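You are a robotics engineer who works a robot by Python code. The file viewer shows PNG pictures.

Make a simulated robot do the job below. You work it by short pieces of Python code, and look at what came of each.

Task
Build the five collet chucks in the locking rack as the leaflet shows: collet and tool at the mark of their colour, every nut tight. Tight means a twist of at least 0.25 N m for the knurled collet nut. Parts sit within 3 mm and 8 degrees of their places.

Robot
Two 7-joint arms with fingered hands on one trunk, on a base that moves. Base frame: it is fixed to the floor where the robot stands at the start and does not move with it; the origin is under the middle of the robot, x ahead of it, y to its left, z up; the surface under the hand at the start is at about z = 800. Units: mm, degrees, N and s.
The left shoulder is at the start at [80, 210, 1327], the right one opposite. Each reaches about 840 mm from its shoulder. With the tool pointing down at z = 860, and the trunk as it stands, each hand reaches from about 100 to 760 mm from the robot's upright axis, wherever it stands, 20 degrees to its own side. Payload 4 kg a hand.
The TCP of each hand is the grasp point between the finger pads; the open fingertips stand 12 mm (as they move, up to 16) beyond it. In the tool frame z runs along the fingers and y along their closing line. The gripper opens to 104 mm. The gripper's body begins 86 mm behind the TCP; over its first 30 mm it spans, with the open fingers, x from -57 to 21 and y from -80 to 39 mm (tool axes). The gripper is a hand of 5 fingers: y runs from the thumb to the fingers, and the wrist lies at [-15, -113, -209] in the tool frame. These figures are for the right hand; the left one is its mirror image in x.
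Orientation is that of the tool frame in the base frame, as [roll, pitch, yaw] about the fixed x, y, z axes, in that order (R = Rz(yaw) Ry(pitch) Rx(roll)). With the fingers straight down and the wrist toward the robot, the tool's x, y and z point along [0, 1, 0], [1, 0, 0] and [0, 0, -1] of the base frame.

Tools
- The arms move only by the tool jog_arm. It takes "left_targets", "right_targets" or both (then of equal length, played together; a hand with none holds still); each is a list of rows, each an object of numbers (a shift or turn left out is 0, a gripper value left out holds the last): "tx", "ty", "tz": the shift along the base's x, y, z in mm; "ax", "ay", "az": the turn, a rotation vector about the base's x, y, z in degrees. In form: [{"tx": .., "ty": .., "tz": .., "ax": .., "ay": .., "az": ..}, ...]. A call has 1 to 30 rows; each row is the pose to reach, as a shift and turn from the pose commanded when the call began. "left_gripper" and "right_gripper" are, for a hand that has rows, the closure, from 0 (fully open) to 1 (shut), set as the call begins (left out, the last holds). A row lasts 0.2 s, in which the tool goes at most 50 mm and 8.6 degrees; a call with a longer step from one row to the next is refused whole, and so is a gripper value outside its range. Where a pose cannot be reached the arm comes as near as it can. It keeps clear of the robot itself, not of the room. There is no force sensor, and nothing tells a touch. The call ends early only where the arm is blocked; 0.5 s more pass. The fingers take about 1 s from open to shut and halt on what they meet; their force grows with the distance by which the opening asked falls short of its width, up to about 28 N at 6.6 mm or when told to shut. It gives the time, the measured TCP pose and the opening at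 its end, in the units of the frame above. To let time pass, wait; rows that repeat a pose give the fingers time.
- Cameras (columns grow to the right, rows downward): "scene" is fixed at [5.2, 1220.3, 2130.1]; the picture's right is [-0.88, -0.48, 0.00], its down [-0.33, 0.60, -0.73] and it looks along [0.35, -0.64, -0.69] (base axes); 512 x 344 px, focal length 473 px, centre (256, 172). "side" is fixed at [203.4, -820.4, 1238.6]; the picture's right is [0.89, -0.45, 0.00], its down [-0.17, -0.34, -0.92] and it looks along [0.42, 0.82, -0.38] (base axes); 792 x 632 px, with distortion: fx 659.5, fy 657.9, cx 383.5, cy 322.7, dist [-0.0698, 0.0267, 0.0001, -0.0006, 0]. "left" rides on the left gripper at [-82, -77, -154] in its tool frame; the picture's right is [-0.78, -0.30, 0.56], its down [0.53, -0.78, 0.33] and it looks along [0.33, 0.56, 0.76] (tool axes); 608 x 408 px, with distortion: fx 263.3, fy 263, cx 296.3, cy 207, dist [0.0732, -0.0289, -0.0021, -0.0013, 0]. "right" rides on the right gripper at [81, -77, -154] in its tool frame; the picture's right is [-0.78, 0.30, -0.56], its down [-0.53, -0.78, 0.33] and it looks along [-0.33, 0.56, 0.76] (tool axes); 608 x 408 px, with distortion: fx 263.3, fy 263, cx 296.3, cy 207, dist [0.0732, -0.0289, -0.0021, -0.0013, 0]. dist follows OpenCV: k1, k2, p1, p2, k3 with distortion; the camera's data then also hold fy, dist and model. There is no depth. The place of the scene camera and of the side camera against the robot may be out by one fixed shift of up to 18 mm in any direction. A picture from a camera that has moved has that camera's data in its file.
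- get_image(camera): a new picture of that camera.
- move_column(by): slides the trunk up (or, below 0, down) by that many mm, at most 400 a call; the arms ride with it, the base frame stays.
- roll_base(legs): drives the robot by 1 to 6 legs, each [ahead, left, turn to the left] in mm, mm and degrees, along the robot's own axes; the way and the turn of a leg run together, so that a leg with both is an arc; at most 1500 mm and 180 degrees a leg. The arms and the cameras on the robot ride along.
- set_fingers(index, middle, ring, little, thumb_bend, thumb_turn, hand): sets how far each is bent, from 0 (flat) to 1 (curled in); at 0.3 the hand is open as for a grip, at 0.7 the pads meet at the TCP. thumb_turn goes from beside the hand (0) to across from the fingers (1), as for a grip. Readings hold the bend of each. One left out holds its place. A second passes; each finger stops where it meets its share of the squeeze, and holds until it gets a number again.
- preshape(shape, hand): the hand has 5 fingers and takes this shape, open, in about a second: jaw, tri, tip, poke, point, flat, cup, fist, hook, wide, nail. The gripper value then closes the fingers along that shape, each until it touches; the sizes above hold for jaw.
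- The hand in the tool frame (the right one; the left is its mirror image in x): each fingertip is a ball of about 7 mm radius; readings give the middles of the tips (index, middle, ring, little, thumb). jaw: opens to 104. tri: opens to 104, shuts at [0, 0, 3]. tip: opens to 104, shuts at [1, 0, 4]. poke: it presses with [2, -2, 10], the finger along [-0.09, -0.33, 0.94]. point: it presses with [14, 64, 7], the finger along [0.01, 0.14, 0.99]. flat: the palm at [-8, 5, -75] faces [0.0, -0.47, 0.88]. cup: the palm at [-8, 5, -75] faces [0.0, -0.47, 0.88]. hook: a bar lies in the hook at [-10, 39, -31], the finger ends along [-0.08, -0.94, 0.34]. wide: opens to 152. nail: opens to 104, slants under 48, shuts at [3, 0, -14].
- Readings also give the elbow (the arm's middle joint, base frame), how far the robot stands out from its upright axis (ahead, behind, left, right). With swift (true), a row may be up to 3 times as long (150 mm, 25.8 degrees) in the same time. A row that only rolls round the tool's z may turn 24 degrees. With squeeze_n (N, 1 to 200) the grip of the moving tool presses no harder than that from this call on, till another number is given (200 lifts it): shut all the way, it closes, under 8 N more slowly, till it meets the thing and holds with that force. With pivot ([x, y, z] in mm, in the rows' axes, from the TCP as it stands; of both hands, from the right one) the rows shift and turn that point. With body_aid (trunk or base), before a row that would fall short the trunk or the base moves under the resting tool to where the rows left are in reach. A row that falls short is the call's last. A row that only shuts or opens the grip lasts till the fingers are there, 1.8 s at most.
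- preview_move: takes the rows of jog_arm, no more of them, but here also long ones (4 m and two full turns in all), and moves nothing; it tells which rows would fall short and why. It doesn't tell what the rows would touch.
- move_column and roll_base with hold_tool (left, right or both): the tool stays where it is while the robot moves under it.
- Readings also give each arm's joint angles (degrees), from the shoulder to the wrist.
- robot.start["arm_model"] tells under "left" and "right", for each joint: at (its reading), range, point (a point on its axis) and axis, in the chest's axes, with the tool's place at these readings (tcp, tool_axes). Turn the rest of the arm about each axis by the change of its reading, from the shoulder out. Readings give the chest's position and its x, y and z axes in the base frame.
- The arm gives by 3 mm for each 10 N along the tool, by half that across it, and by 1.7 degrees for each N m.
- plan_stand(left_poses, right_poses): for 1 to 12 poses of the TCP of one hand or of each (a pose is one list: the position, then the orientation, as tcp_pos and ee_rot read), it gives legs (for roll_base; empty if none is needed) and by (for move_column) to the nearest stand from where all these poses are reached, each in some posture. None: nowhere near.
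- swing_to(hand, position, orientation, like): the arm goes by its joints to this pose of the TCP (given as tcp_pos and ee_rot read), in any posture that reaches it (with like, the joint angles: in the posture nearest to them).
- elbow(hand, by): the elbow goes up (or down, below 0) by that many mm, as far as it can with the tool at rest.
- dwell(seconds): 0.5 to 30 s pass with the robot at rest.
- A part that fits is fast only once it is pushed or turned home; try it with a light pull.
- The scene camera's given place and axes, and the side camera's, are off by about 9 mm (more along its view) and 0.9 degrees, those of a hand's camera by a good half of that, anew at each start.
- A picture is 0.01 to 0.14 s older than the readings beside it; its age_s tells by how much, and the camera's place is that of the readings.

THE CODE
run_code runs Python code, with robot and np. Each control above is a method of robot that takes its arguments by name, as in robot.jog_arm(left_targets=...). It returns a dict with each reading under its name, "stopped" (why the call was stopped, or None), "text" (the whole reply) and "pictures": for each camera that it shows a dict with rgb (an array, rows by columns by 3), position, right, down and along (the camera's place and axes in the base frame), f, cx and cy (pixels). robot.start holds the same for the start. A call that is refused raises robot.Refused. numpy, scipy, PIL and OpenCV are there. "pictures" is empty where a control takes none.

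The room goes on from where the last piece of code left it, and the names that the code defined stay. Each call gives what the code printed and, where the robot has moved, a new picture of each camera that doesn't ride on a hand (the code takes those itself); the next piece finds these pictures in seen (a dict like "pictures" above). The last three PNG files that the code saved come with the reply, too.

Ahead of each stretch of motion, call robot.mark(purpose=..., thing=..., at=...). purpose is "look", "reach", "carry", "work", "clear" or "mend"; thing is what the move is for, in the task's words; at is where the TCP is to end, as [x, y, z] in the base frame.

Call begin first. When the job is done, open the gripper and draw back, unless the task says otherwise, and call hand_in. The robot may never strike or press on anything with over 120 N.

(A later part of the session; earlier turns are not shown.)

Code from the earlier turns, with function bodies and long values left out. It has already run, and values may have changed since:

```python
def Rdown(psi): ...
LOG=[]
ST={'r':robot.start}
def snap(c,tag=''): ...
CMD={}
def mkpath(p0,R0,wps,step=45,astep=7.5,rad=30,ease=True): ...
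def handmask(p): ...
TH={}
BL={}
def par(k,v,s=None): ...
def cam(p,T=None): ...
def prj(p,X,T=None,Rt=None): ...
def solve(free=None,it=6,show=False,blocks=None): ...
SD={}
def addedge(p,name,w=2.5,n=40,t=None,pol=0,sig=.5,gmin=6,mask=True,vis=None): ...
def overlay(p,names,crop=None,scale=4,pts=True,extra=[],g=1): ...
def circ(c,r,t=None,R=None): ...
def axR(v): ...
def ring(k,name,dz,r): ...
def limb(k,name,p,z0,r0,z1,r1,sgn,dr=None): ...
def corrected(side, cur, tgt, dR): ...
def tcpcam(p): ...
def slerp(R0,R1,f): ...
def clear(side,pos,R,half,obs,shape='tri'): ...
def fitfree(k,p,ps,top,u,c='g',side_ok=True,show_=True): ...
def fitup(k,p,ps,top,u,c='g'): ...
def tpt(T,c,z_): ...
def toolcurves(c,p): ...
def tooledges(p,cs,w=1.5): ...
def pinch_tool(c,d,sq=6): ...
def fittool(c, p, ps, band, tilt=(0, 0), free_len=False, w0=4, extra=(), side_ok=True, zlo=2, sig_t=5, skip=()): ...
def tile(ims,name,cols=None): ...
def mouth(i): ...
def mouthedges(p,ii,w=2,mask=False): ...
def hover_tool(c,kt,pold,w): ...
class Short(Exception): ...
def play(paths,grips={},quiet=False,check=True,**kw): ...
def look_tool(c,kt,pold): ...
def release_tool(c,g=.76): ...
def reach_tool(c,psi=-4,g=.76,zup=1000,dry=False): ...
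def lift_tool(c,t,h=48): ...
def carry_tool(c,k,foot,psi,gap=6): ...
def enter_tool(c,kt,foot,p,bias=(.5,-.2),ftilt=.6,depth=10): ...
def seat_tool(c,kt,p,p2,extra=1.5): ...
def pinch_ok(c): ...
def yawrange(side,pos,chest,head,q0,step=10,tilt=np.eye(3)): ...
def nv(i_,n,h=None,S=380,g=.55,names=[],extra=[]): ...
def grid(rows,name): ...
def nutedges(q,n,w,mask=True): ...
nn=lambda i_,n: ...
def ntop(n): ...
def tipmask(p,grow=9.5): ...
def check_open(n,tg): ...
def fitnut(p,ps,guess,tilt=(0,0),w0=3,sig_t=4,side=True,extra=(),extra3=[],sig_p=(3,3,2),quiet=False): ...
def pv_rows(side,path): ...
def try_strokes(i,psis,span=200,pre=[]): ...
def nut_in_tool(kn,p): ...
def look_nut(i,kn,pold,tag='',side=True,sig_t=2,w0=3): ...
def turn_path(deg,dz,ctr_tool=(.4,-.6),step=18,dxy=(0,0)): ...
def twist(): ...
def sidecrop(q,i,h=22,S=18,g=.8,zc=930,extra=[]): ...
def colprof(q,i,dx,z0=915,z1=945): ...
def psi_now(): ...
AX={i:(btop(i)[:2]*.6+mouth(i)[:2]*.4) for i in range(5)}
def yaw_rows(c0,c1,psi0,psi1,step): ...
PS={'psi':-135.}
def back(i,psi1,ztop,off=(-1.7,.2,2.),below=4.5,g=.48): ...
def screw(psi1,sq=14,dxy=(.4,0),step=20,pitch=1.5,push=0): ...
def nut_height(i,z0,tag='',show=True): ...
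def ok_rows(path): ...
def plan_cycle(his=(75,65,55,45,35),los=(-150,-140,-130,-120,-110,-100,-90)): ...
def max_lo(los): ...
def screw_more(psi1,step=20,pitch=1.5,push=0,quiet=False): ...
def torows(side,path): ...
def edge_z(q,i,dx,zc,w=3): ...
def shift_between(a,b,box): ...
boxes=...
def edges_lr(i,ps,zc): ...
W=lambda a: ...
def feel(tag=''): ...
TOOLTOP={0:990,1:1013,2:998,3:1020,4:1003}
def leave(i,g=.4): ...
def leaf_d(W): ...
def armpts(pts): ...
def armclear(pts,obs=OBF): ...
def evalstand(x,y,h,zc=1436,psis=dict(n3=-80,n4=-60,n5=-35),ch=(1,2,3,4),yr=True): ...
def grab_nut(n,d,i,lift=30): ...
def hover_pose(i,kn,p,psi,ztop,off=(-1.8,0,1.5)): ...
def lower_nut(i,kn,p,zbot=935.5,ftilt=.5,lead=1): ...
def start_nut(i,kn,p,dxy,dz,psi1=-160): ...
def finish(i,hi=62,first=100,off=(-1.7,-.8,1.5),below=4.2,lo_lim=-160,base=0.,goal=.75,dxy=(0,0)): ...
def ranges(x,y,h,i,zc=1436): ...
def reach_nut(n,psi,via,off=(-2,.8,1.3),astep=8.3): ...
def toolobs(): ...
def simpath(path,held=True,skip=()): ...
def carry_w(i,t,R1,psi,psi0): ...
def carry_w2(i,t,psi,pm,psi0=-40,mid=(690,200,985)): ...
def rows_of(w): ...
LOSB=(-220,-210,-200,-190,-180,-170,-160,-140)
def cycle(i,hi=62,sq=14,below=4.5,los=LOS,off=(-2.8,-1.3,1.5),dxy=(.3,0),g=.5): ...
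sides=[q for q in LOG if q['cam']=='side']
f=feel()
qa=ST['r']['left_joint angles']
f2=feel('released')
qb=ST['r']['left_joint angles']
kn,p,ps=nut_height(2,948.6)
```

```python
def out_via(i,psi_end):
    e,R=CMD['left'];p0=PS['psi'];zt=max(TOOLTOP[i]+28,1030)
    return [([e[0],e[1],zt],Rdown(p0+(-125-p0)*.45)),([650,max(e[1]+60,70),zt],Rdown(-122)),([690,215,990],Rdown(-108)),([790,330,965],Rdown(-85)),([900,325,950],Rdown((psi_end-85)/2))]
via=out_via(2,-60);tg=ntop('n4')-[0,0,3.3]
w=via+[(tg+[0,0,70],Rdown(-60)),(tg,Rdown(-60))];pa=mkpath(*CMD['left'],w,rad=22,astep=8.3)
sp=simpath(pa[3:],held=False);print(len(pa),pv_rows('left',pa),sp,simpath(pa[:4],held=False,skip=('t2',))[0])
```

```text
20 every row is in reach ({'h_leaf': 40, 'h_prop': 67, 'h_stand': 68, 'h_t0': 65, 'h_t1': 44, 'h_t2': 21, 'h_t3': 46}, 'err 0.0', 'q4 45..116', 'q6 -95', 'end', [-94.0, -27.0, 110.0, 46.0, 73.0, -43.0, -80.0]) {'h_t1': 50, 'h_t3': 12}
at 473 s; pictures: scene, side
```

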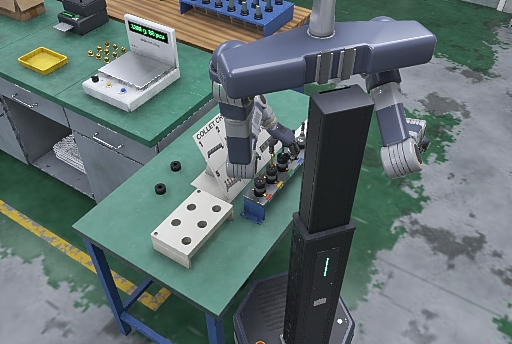

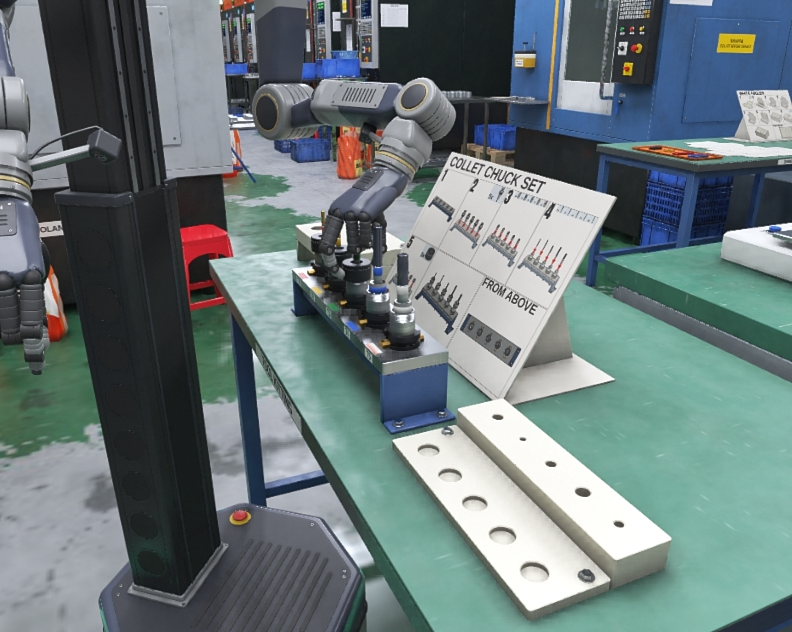

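```python
def reach_nut(n,psi,via,off=(-3,1.8,1.8),astep=8.3,g=None):
    tg=ntop(n)-[0,0,3.6];R1=Rdown(psi);t=tg-np.array(off)
    robot.mark(purpose='reach',thing='collet nut',at=[float(x) for x in tg])
    w=via+[([t[0],t[1],t[2]+70],R1),([t[0],t[1],t[2]+30],R1)]
    pa=mkpath(*CMD['left'],w,rad=18,astep=astep);pa+=mkpath(*pa[-1],[(t,R1)],step=12,ease=False)
    r=play({'left':pa},{'left':g});print(r['left_fingertips']);PS['psi']=float(psi)
    return check_open(n,tg)
p,d=reach_nut('n4',-60,via,g=.42)
```

```text
left t 477.9 pos [959.2 278.5 821.5] rot [-179.8, 0.3, 30.1] err [-4.5  1.9  3.8] [0.  0.4 0.1] open 59.9 elbow [651.8, 433.1, 1171.2] q [-91.9, -27.0, 107.9, 47.1, 72.9, -43.8, -79.2]
[[-8.9, 37.2, 4.5], [9.3, 36.7, 3.7], [24.0, -7.2, -55.2], [35.6, -8.1, -61.5], [-0.4, -37.9, 2.1]]
[12, 13, 9] [11, 13, 15] [11, 12, 15] pp [ 0.8 -1.7 -0.4 -0.  -0.  -0. ] cam [961.7 278.2 819.6] to go [-0.3  0.1 -0.6] in tool [-0.2 -0.3  0.6]
at 478 s; pictures: scene, side, a.png
```

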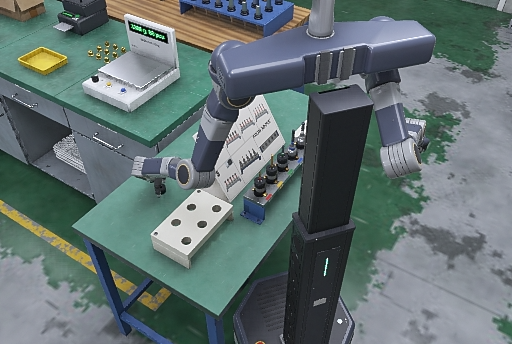

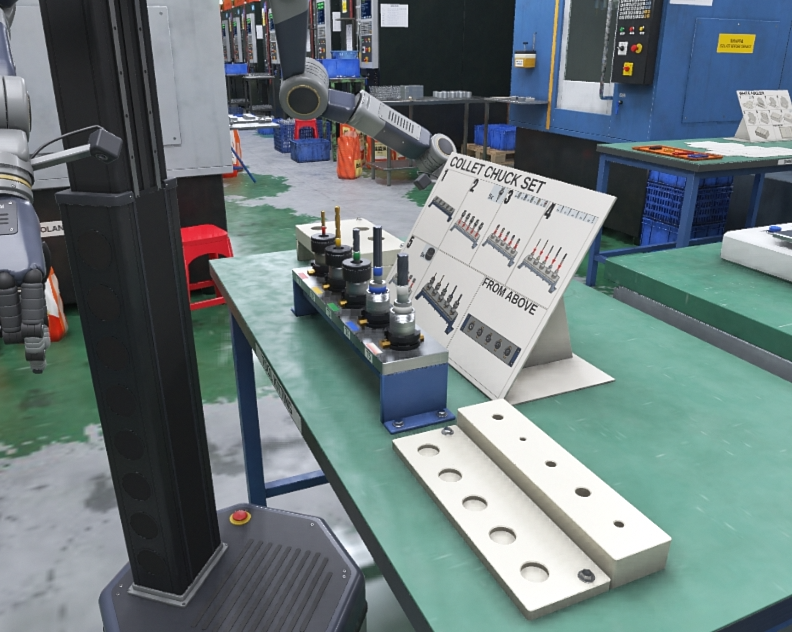

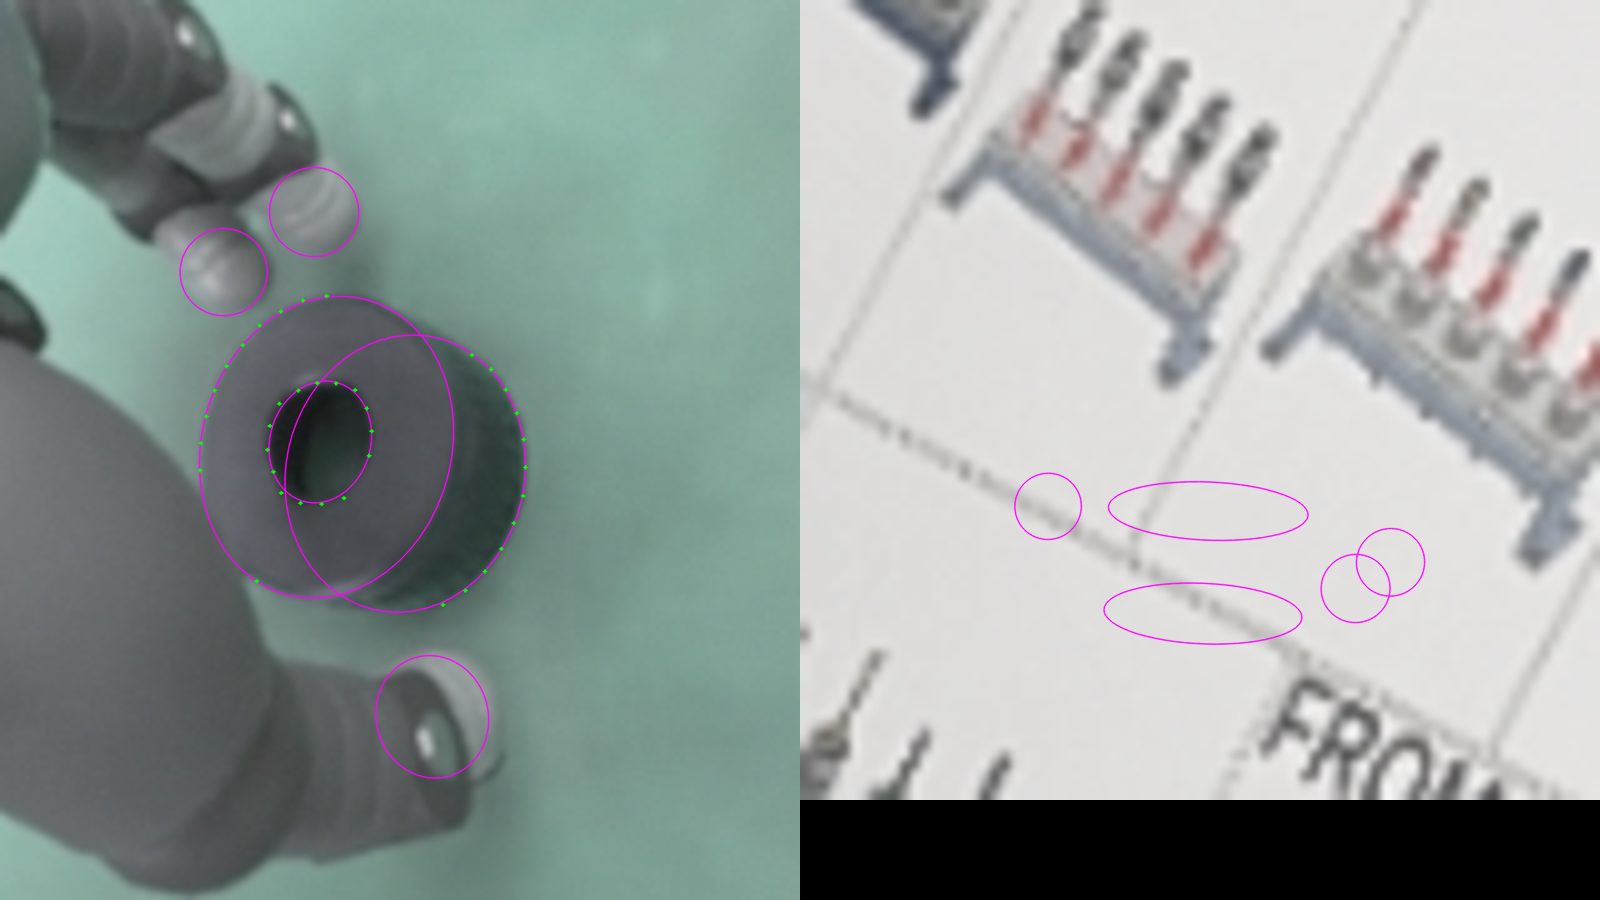

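```python
kn,p=grab_nut('n4',d,3);pn=p
for i in(3,4):
    v=[]
    for q in LOG[150:]:
        if q['cam'] not in('left','right'): continue
        X=np.array([[*AX[i],TOOLTOP[i]],[*AX[i],960]]);a=prj(q,X)
        if (a[:,0]>10).all() and (a[:,0]<598).all() and (a[:,1]>10).all() and (a[:,1]<398).all() and all(handmask(q)[int(y_),int(x_)]>0 for x_,y_ in a):
            dv=cam(q)[1]-X[0];v.append((q['id'],q['cam'][0],int(np.linalg.norm(dv)),int(np.degrees(np.arctan2(dv[1],dv[0])))))
    print(i,v)
```

```text
[[-8.8, 21.9, 4.4], [9.2, 22.3, 4.4], [0.3, -27.6, 2.9]] 33.6
nut top [959.5 280.  823.5  -0.9   0.1] sd [0.3 0.2 0.5 0.8 0.7] | in tool [ 0.2 -2.3 -3.8] axis [ 0.3 -1.1] tcp [960.4 278.  819.6] offs [-3.1  1.6  2.1]
3 [(151, 'r', 191, 171), (153, 'r', 179, 172), (155, 'r', 151, 172), (174, 'l', 335, 96), (176, 'l', 331, 98), (178, 'l', 331, 98), (214, 'l', 238, 110), (215, 'l', 257, 103), (230, 'l', 188, 146), (232, 'l', 149, 148), (246, 'l', 173, 124)]
4 [(151, 'r', 223, 129), (153, 'r', 212, 130), (155, 'r', 186, 130), (170, 'l', 430, 87), (174, 'l', 415, 95), (176, 'l', 410, 96), (178, 'l', 410, 96), (215, 'l', 335, 99), (216, 'l', 348, 93), (217, 'l', 351, 90), (230, 'l', 237, 123), (246, 'l', 242, 111), (247, 'l', 261, 104)]
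at 480 s; pictures: scene, side, a.png
```

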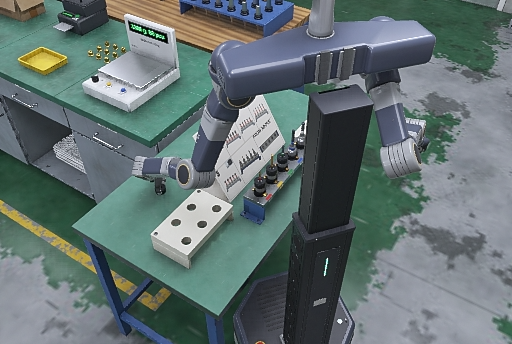

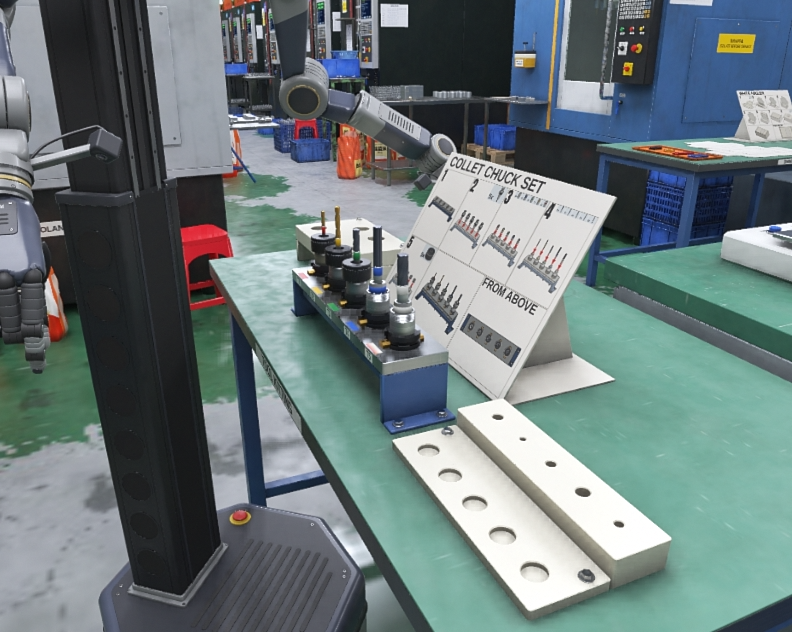

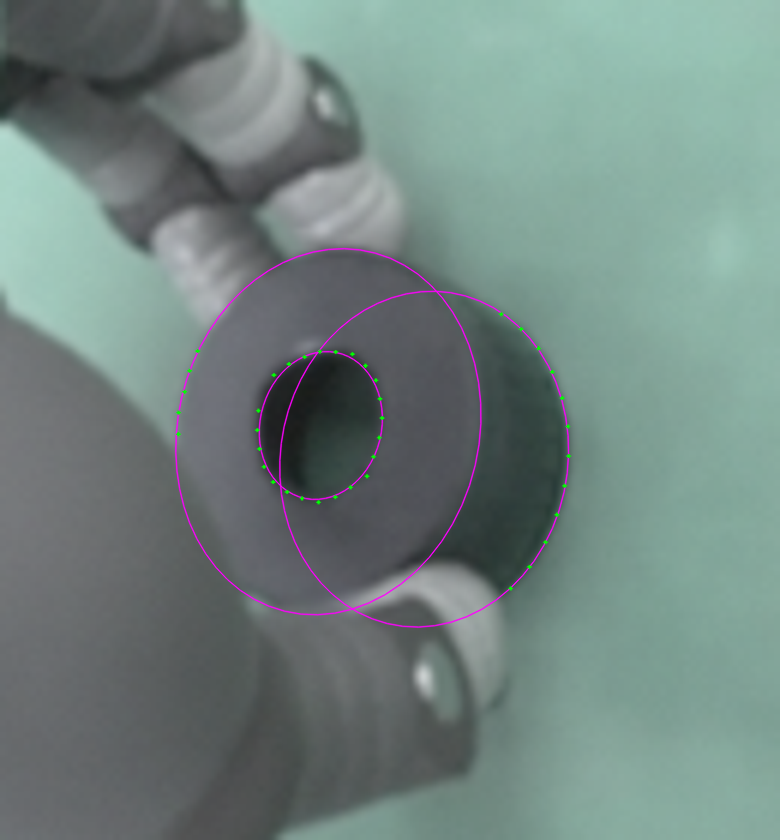

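```python
psd=snap('side')
def fit_standing(i,pics,rr):
    k='S%d'%i;TH.pop(k,None);par(k,[*mouth(i)[:2],944,0,0],[.5,.5,1e-4,1.5,1.5]);Ht=TOOLTOP[i]-944;ims=[]
    ring(k,k+'top',Ht,rr)
    for q in pics:
        for s_,n_ in((1,'a'),(-1,'b')): limb(k,k+n_+str(q['id']),q,8,rr,Ht-2,rr,s_)
    for w_ in(2.5,1.5,1.2):
        for q in pics:
            for n_ in 'ab': addedge(q,k+n_+str(q['id']),w=w_ if q['cam']!='side' else min(w_,1.5),n=30,mask=False,gmin=14)
        solve(free=[k])
    tip=TH[k][:3]+axR(TH[k])@[0,0,Ht];print(i,TH[k],SD[k].round(2),'tip',tip,'tip-AX',tip[:2]-AX[i])
    for q in pics:
        a=prj(q,np.array([tip,TH[k][:3]]));c=a.mean(0);h=np.abs(a[0]-a[1]).max()/2+16
        ims.append(overlay(q,[k+'top',k+'a%d'%q['id'],k+'b%d'%q['id']],(c[0]-h,c[1]-h,c[0]+h,c[1]+h),230/h,g=.8))
    for kk in [kk for kk in BL if kk[0]=='e' and kk[2].startswith(k)]: BL.pop(kk)
    return tip,ims
TIP={}
TIP[3],im3=fit_standing(3,[psd,LOG[230],LOG[232],LOG[153]],5.8)
TIP[4],im4=fit_standing(4,[psd,LOG[230],LOG[246]],6.6)
grid([im3,im4],'a.png')
```

```text
3 [564.2 -63.1 944.    0.1   0.4] [0.1 0.1 0.  0.1 0.2] tip [ 564.7  -63.3 1020. ] tip-AX [ 0.9 -0. ]
4 [ 559.5 -142.   944.    -0.2    0.1] [0.1 0.2 0.  0.4 0.2] tip [ 559.5 -141.8 1003. ] tip-AX [-0.3  0.2]
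at 480 s; pictures: a.png
```

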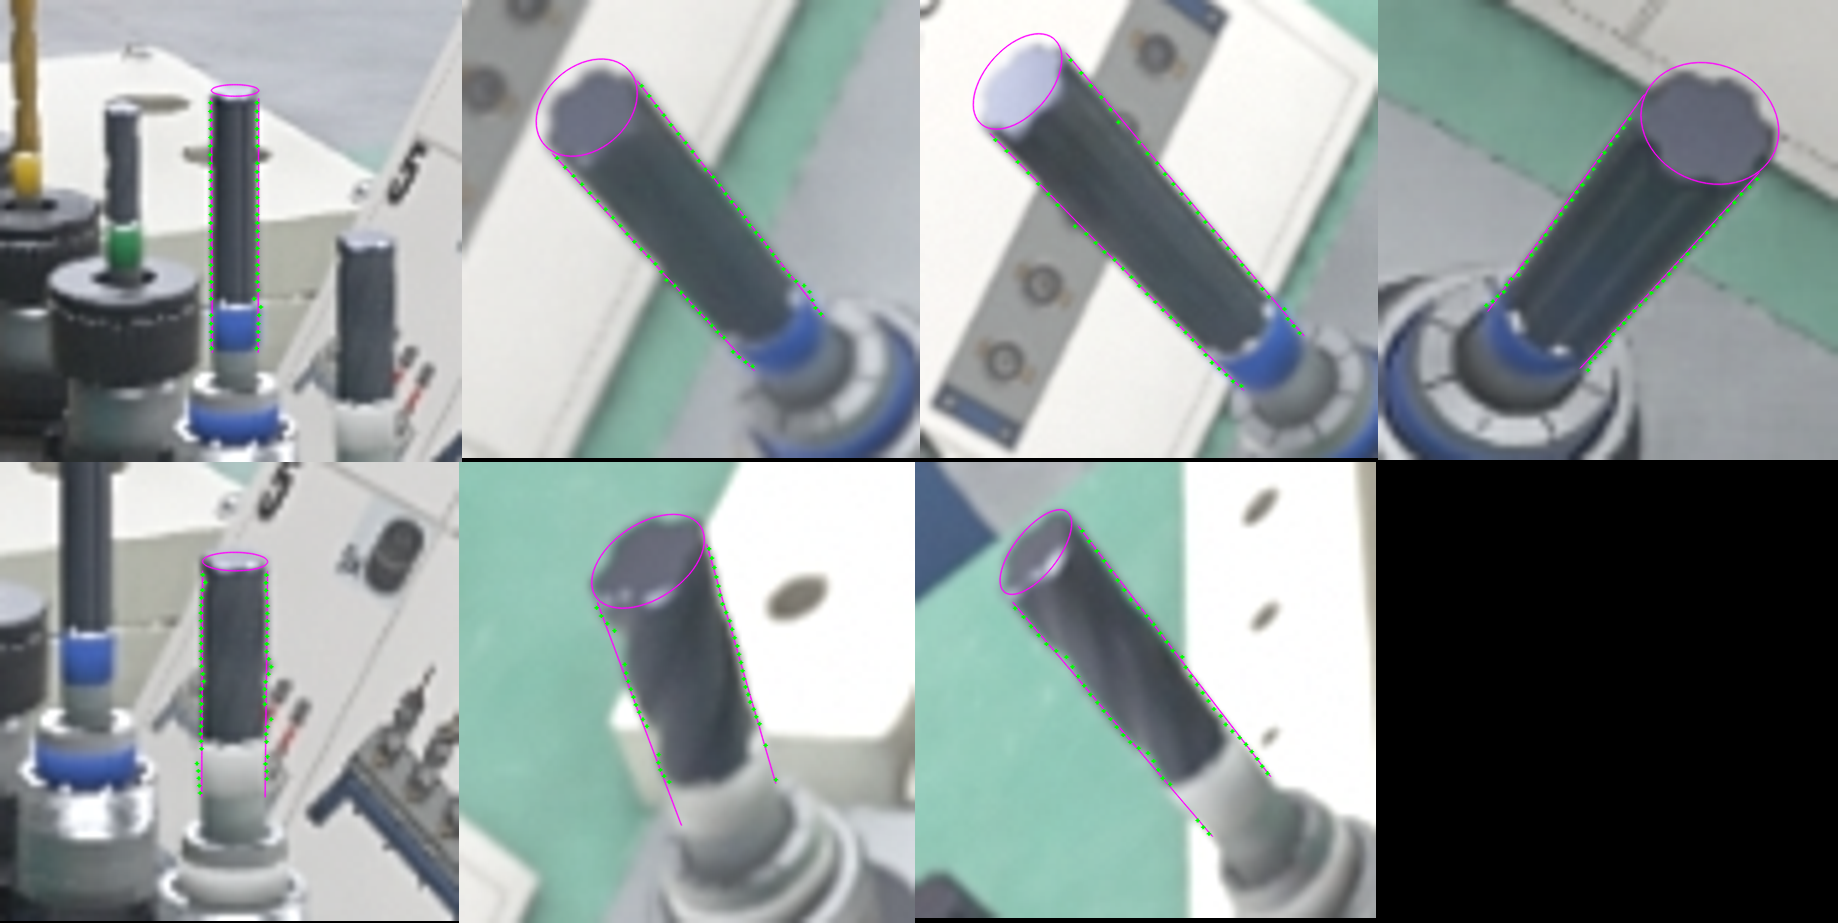

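```python
TOOLTOP[3]=1019.3
def plan_carry(i,psi0,opts,off=(-3.3,1.2,2),sweep=(-200,15)):
    for pm,psi in opts:
        t,R1=hover_pose(i,kn,pn,psi,TOOLTOP[i]+13,off=off);t[:2]+=TIP[i][:2]-AX[i]
        w=carry_w2(i,t,psi,pm,psi0=psi0,mid=(680,200,990))
        w[4]=([t[0]+75,t[1]+70,w[4][0][2]],w[4][1])
        pa=mkpath(*CMD['left'],w,rad=25,astep=8.3);pa+=mkpath(*pa[-1],[(t,R1)],step=8,ease=False);low=np.r_[t[:2],945]
        A=list(np.linspace(psi,sweep[0],5))+list(np.linspace(sweep[0],sweep[1],7)[1:])+list(np.linspace(sweep[1],sweep[0],7)[1:])
        a=pv_rows('left',pa[:30]);b=pv_rows('left',rows_of(w)+[(low,Rdown(x)) for x in A]);sp=simpath(pa,skip=('t%d'%i,))
        print(pm,psi,len(pa),a[:100],'|',b[:100],sp)
        if a.startswith('every') and b.startswith('every') and min(sp[0].values())>=20: return pa,psi
pa,psi=plan_carry(3,-60,[(-95,-30),(-100,-40),(-108,-60)],sweep=(-215,20))
```

```text
-95 -30 22 every row is in reach | every row is in reach ({'h_leaf': 37, 'h_prop': 62, 'h_stand': 56, 'h_t0': 65, 'h_t1': 55, 'h_t2': 51, 'h_t4': 48}, 'err 0.0', 'q4 51..123', 'q6 -101', 'end', [-41.0, 15.0, -28.0, 90.0, -30.0, -97.0, 75.0])
at 480 s; pictures: scene, side
```

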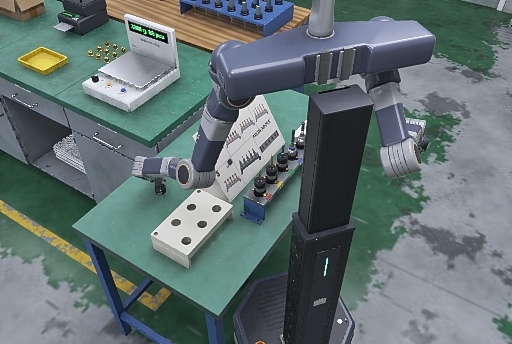

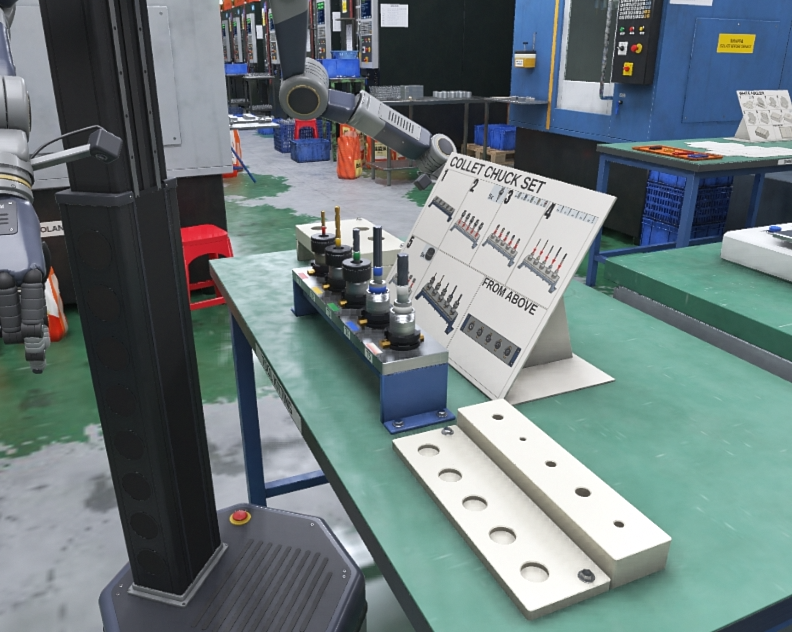

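```python
r=play({'left':pa});print(r['left_fingertips']);PS['psi']=float(psi)
kn,p,ps=look_nut(3,kn,pn,'n4 over blue');print('hole - tip',TH[kn][:3]-TIP[3])
```

```text
left t 485.5 pos [ 565.8  -63.6 1028.5] rot [-180.0, 0.1, 60.2] err [-4.   2.1  2. ] [-0.1  0.   0.2] open 33.5 elbow [610.2, 257.5, 1146.2] q [-29.1, 17.1, -44.4, 92.0, -25.4, -99.8, 80.0]
[[-8.8, 21.9, 4.4], [9.2, 22.3, 4.4], [24.8, -4.9, -64.6], [36.4, -6.0, -71.4], [-0.6, -27.2, 2.7]]
reg 264 [0, 0, 15, 20, 23, 0, 10] [0.52, -0.26, -0.55, -0.0, -0.01, -0.02] [0.3, 0.33, 0.35, 0.05, 0.06, 0.04]
nut top [ 565.3  -62.2 1031.    -1.9    1.2] sd [0.2 0.2 0.3 0.7 0.6] | in tool [ 0.7 -1.8 -2.9] axis [2.1 0.1] tcp [ 566.5  -63.7 1028.1] offs [-3.6  2.1  1.8]
bottom [ 564.8  -63.  1008. ] - nose top [ 1.2  0.3 76.4]
hole - tip [ 0.6  1.1 11. ]
at 486 s; pictures: scene, side, a.png
```

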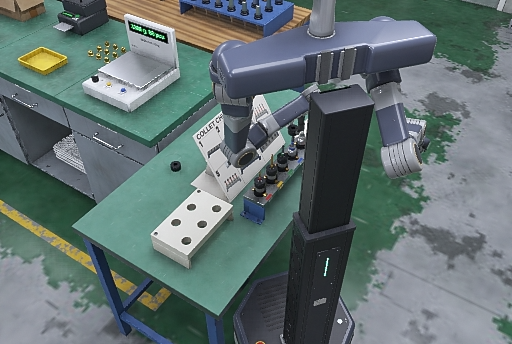

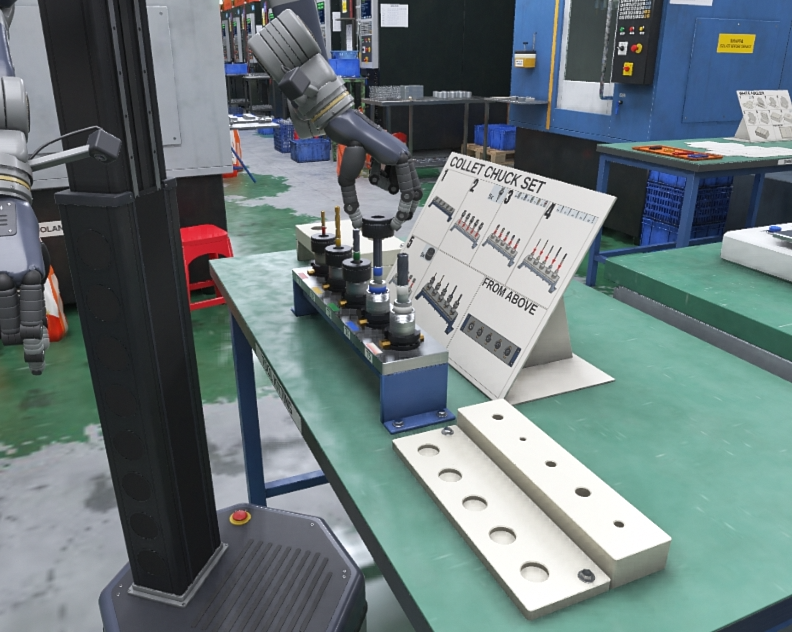

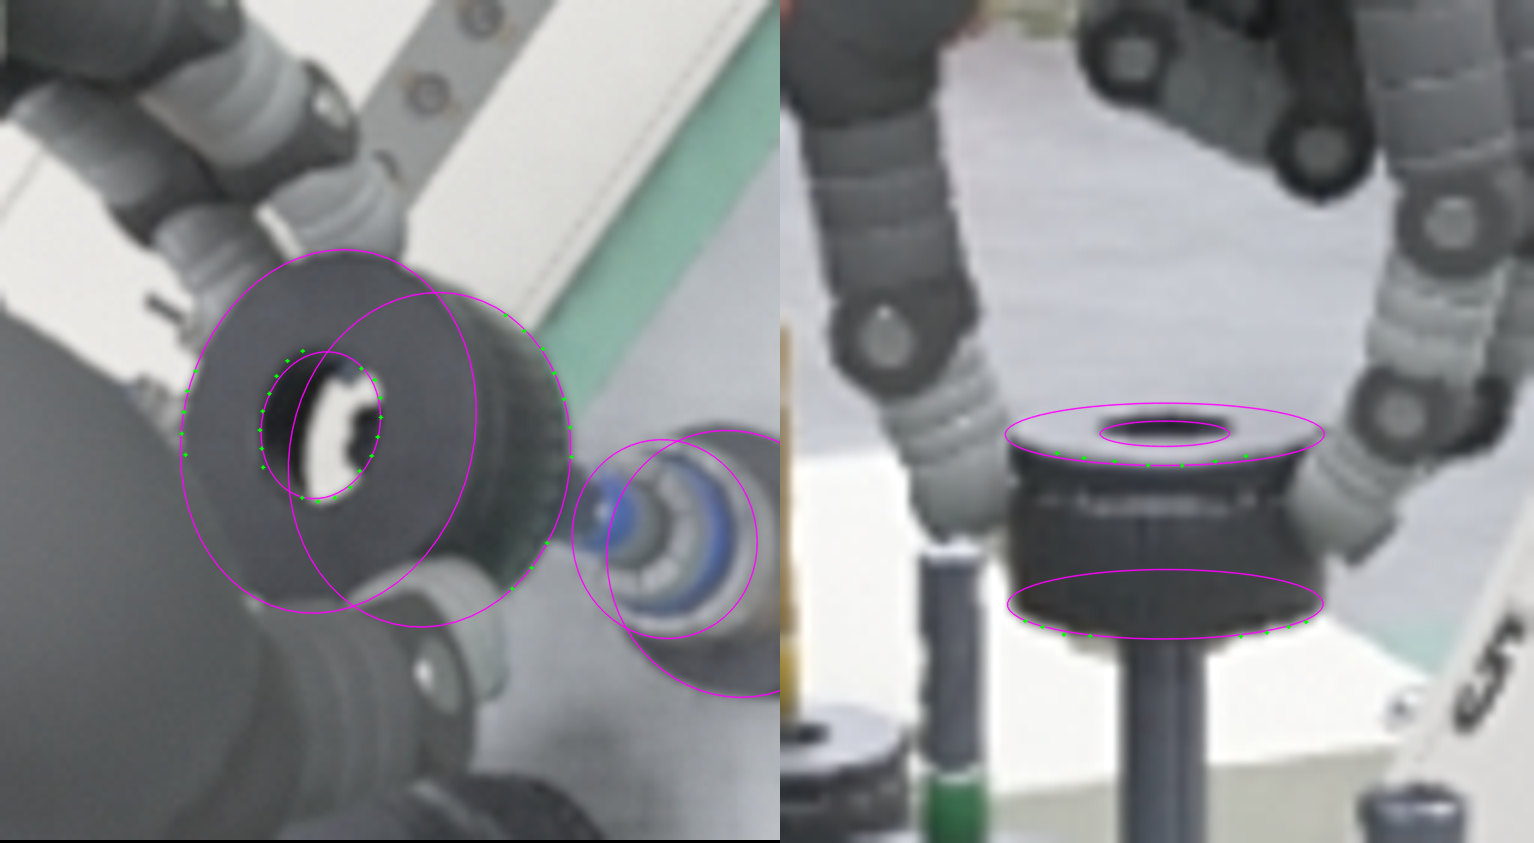

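```python
def thread_tip(i,kn,p,ftilt=.6,through=9,bias=(.3,0)):
    v=TH[kn];h=v[:3]-3*axR(v)[:,2];dR=slerp(np.eye(3),axR(v).T,ftilt)
    e1,R=corrected('left',h,np.r_[TIP[i][:2]+bias,h[2]-.5],dR);dz=v[2]-.5-(TOOLTOP[i]-through)
    pa=[(e1,R),(e1-[0,0,1.5],R)]+[(e1-[0,0,dz*x],R) for x in(.25,.5,.78,1)]
    r=play({'left':pa});print(r['left_fingertips'])
    k,p,ps=look_nut(i,kn,p,'through');print('hole - tip',TH[k][:3]-TIP[i]);return k,p,ps
kn,p,ps=thread_tip(3,kn,p)
```

```text
left t 487.1 pos [ 566.1  -65.3 1007.9] rot [-179.7, -1.3, 60.3] err [-3.5  1.4  2.1] [0.1 0.3 0.3] open 33.6 elbow [608.8, 258.0, 1146.4] q [-29.7, 17.0, -44.3, 88.1, -25.1, -97.7, 81.2]
[[-8.8, 21.9, 4.4], [8.9, 21.9, 3.5], [24.8, -4.9, -64.6], [36.4, -6.0, -71.4], [-0.6, -27.2, 2.7]]
reg 266 [0, 0, 11, 20, 23, 0, 10] [1.27, 1.11, -1.06, 0.03, -0.03, -0.01] [0.28, 0.31, 0.33, 0.05, 0.06, 0.04]
nut top [ 565.2  -62.9 1010.6    0.3   -0.4] sd [0.2 0.2 0.3 0.8 0.6] | in tool [ 0.9 -1.9 -2.7] axis [ 0.8 -0.6] tcp [ 566.5  -64.5 1008. ] offs [-3.3  1.9  2.2]
bottom [565.4 -62.8 987.6] - nose top [ 1.8  0.5 56. ]
hole - tip [ 0.5  0.4 -9.4]
at 487 s; pictures: scene, side, a.png
```

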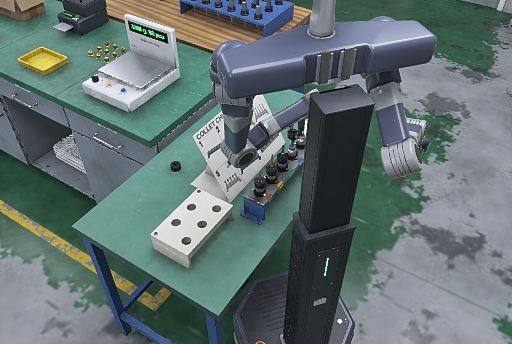

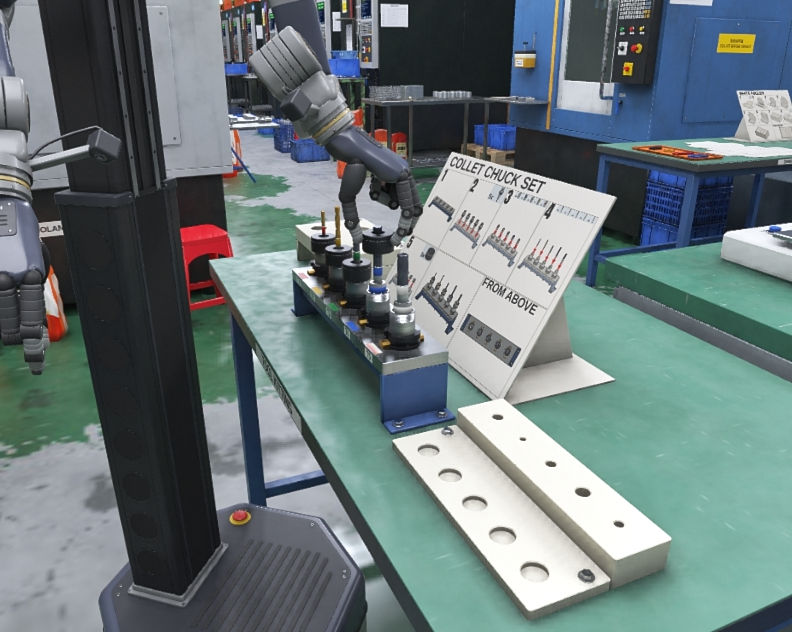

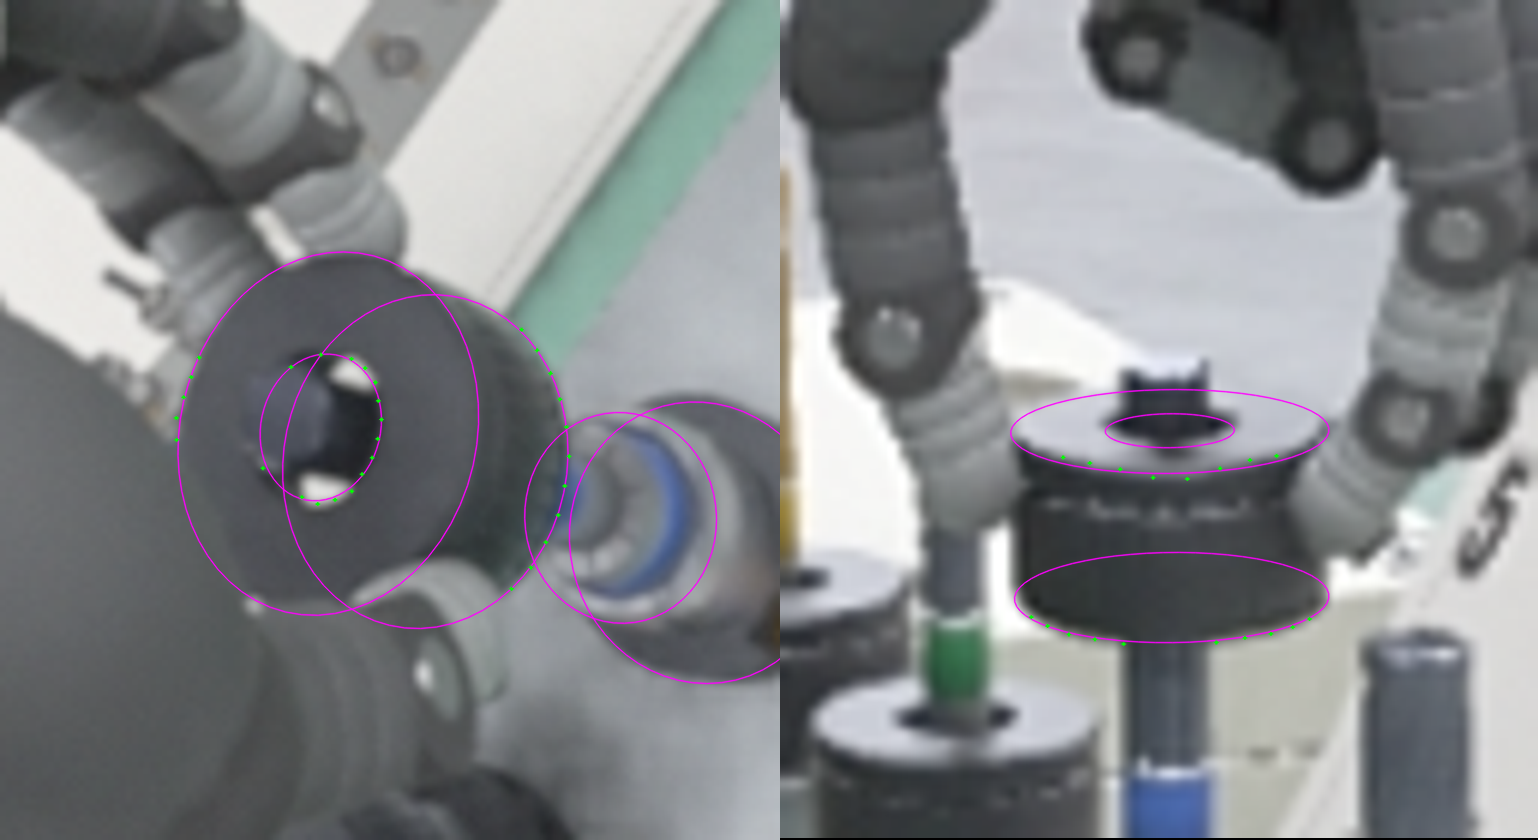

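```python
def slide_down(i,kn,p,zbot=935,bias=(.3,0)):
    v=TH[kn];mid=v[:3]-11*axR(v)[:,2];e,R=CMD['left'];d_=np.r_[AX[i]+bias-mid[:2],zbot+12-mid[2]]
    r=play({'left':mkpath(e,R,[(e+d_,R)],step=13)});print(r['left_fingertips'])
    return look_nut(i,kn,p,'low')
def palm_view(p,ps,i,name='b.png'):
    tc,Rc=tcpcam(p);W=lambda a:np.array(a,float)@Rc.T+tc
    print('tip in tool',Rc.T@(np.r_[TIP[i][:2],TOOLTOP[i]]-tc))
    a=prj(ps,W([[0,0,-55]]))[0];ex=[circ(np.r_[TIP[i][:2],TOOLTOP[i]],6),W([[0,-30,-93.7],[0,30,-61.7]])]
    tile([overlay(ps,[],(a[0]-45,a[1]-45,a[0]+45,a[1]+60),8,g=.5,extra=ex),overlay(ps,[],(a[0]-45,a[1]-45,a[0]+45,a[1]+60),8,g=.5)],name)
kn,p,ps=slide_down(3,kn,p);palm_view(p,ps,3)
```

```text
left t 488.5 pos [564.1 -65.  955. ] rot [-179.7, -1.3, 60.3] err [-4.3  2.   1.9] [0.1 0.3 0.3] open 33.6 elbow [609.2, 267.7, 1143.6] q [-30.0, 15.0, -44.5, 79.7, -26.2, -89.2, 86.0]
[[-8.8, 21.9, 4.4], [8.9, 21.9, 3.5], [24.8, -4.9, -64.6], [36.4, -6.0, -71.4], [-0.6, -27.2, 2.7]]
reg 268 [0, 0, 7, 20, 19, 0, 10] [0.64, -0.25, 0.28, -0.01, -0.02, -0.04] [0.25, 0.27, 0.36, 0.06, 0.06, 0.04]
nut top [564.7 -64.1 957.9   1.5   0.9] sd [0.3 0.2 0.3 0.8 0.8] | in tool [ 0.7 -1.4 -2.5] axis [0.4 1.2] tcp [565.6 -65.3 955.3] offs [-3.3  1.8  2.1]
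bottom [564.3 -63.5 934.9] - nose top [ 0.7 -0.2  3.3]
tip in tool [  2.7  -2.2 -63.9]
at 489 s; pictures: scene, side, a.png, b.png
```

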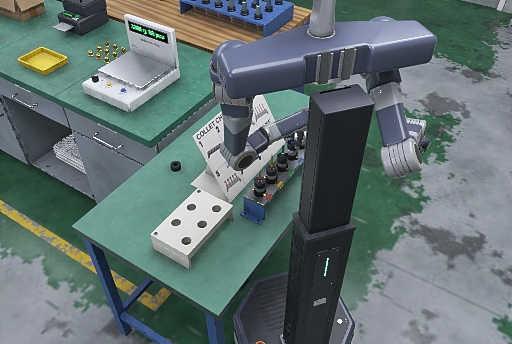

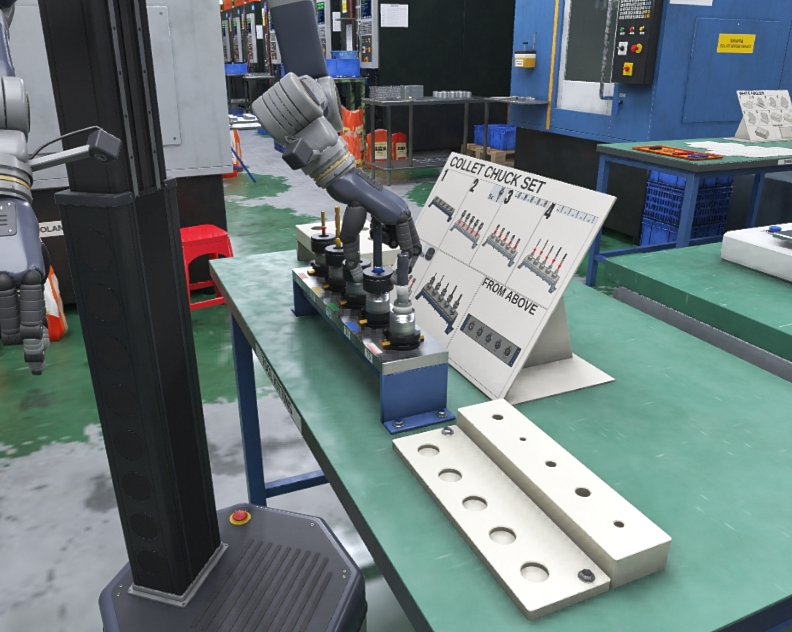

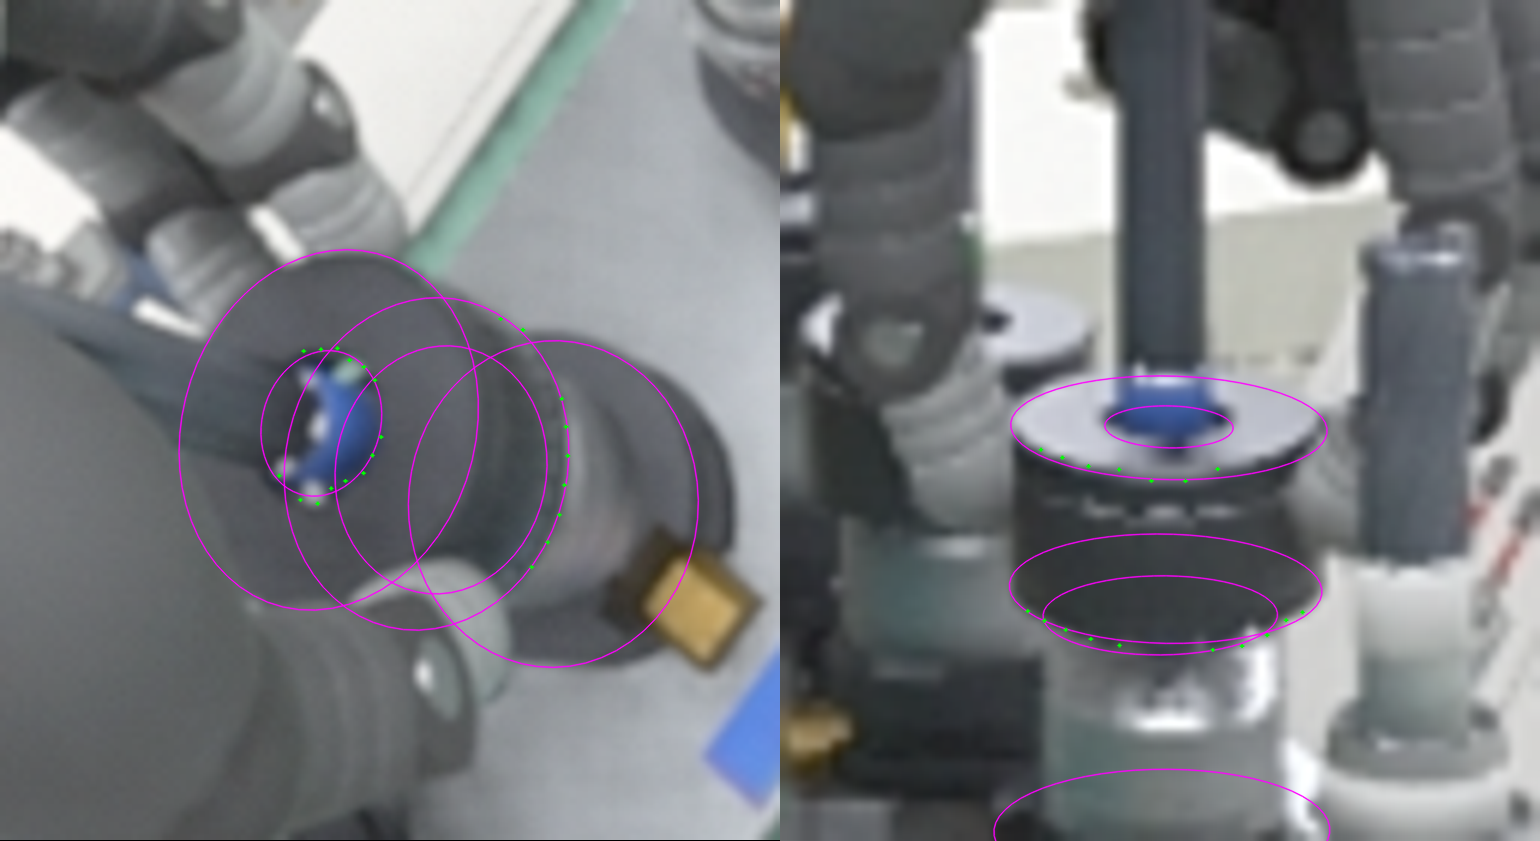

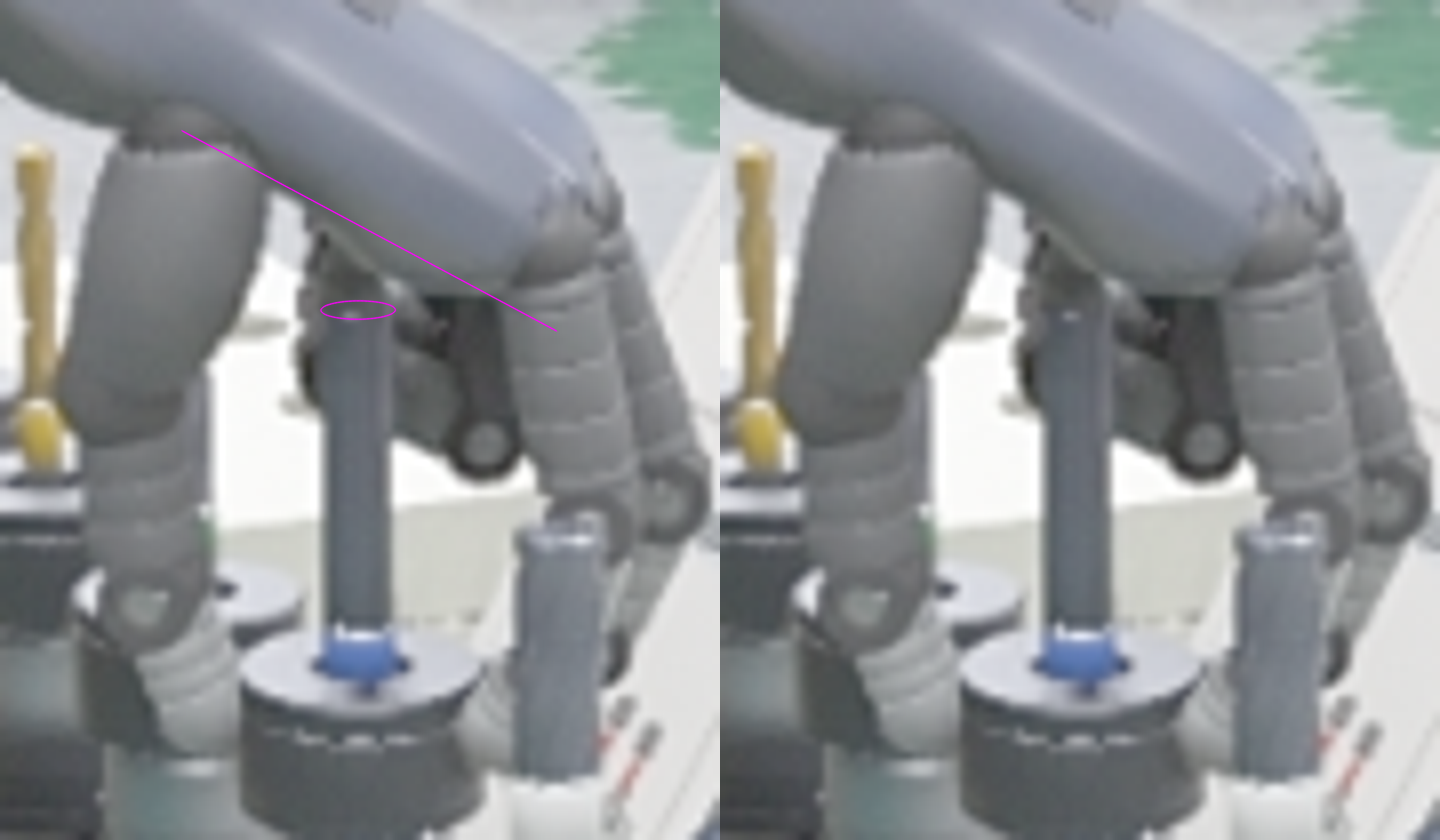

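```python
kn,p,ps=start_nut(3,kn,p,(-.4,.3),5.2,psi1=-215)
```

```text
left t 492.1 pos [563.4 -62.1 951.7] rot [-179.9, 0.1, -124.6] err [-3.   2.8  4.5] [ 0.  -0.1  0.4] open 34.1 elbow [669.2, 158.0, 1205.4] q [-21.8, 42.5, -43.4, 42.8, 59.3, -98.5, -123.0]
  twist err 0.40 tips [[-8.8, 21.9, 4.4], [8.9, 21.9, 3.5], [-0.6, -27.2, 2.7]] shear 0.6 [60.0, -290.0]
nut top [564.2 -63.6 953.8  -0.5  -0.1] sd [0.2 0.2 0.2 0.5 0.5] | in tool [-0.4 -1.6 -3.2] axis [-0.6  0.4] tcp [562.7 -63.  950.6] offs [-3.5  2.3  3.8]
[(185.0, 953.81)]
at 492 s; pictures: scene, side, a.png
```

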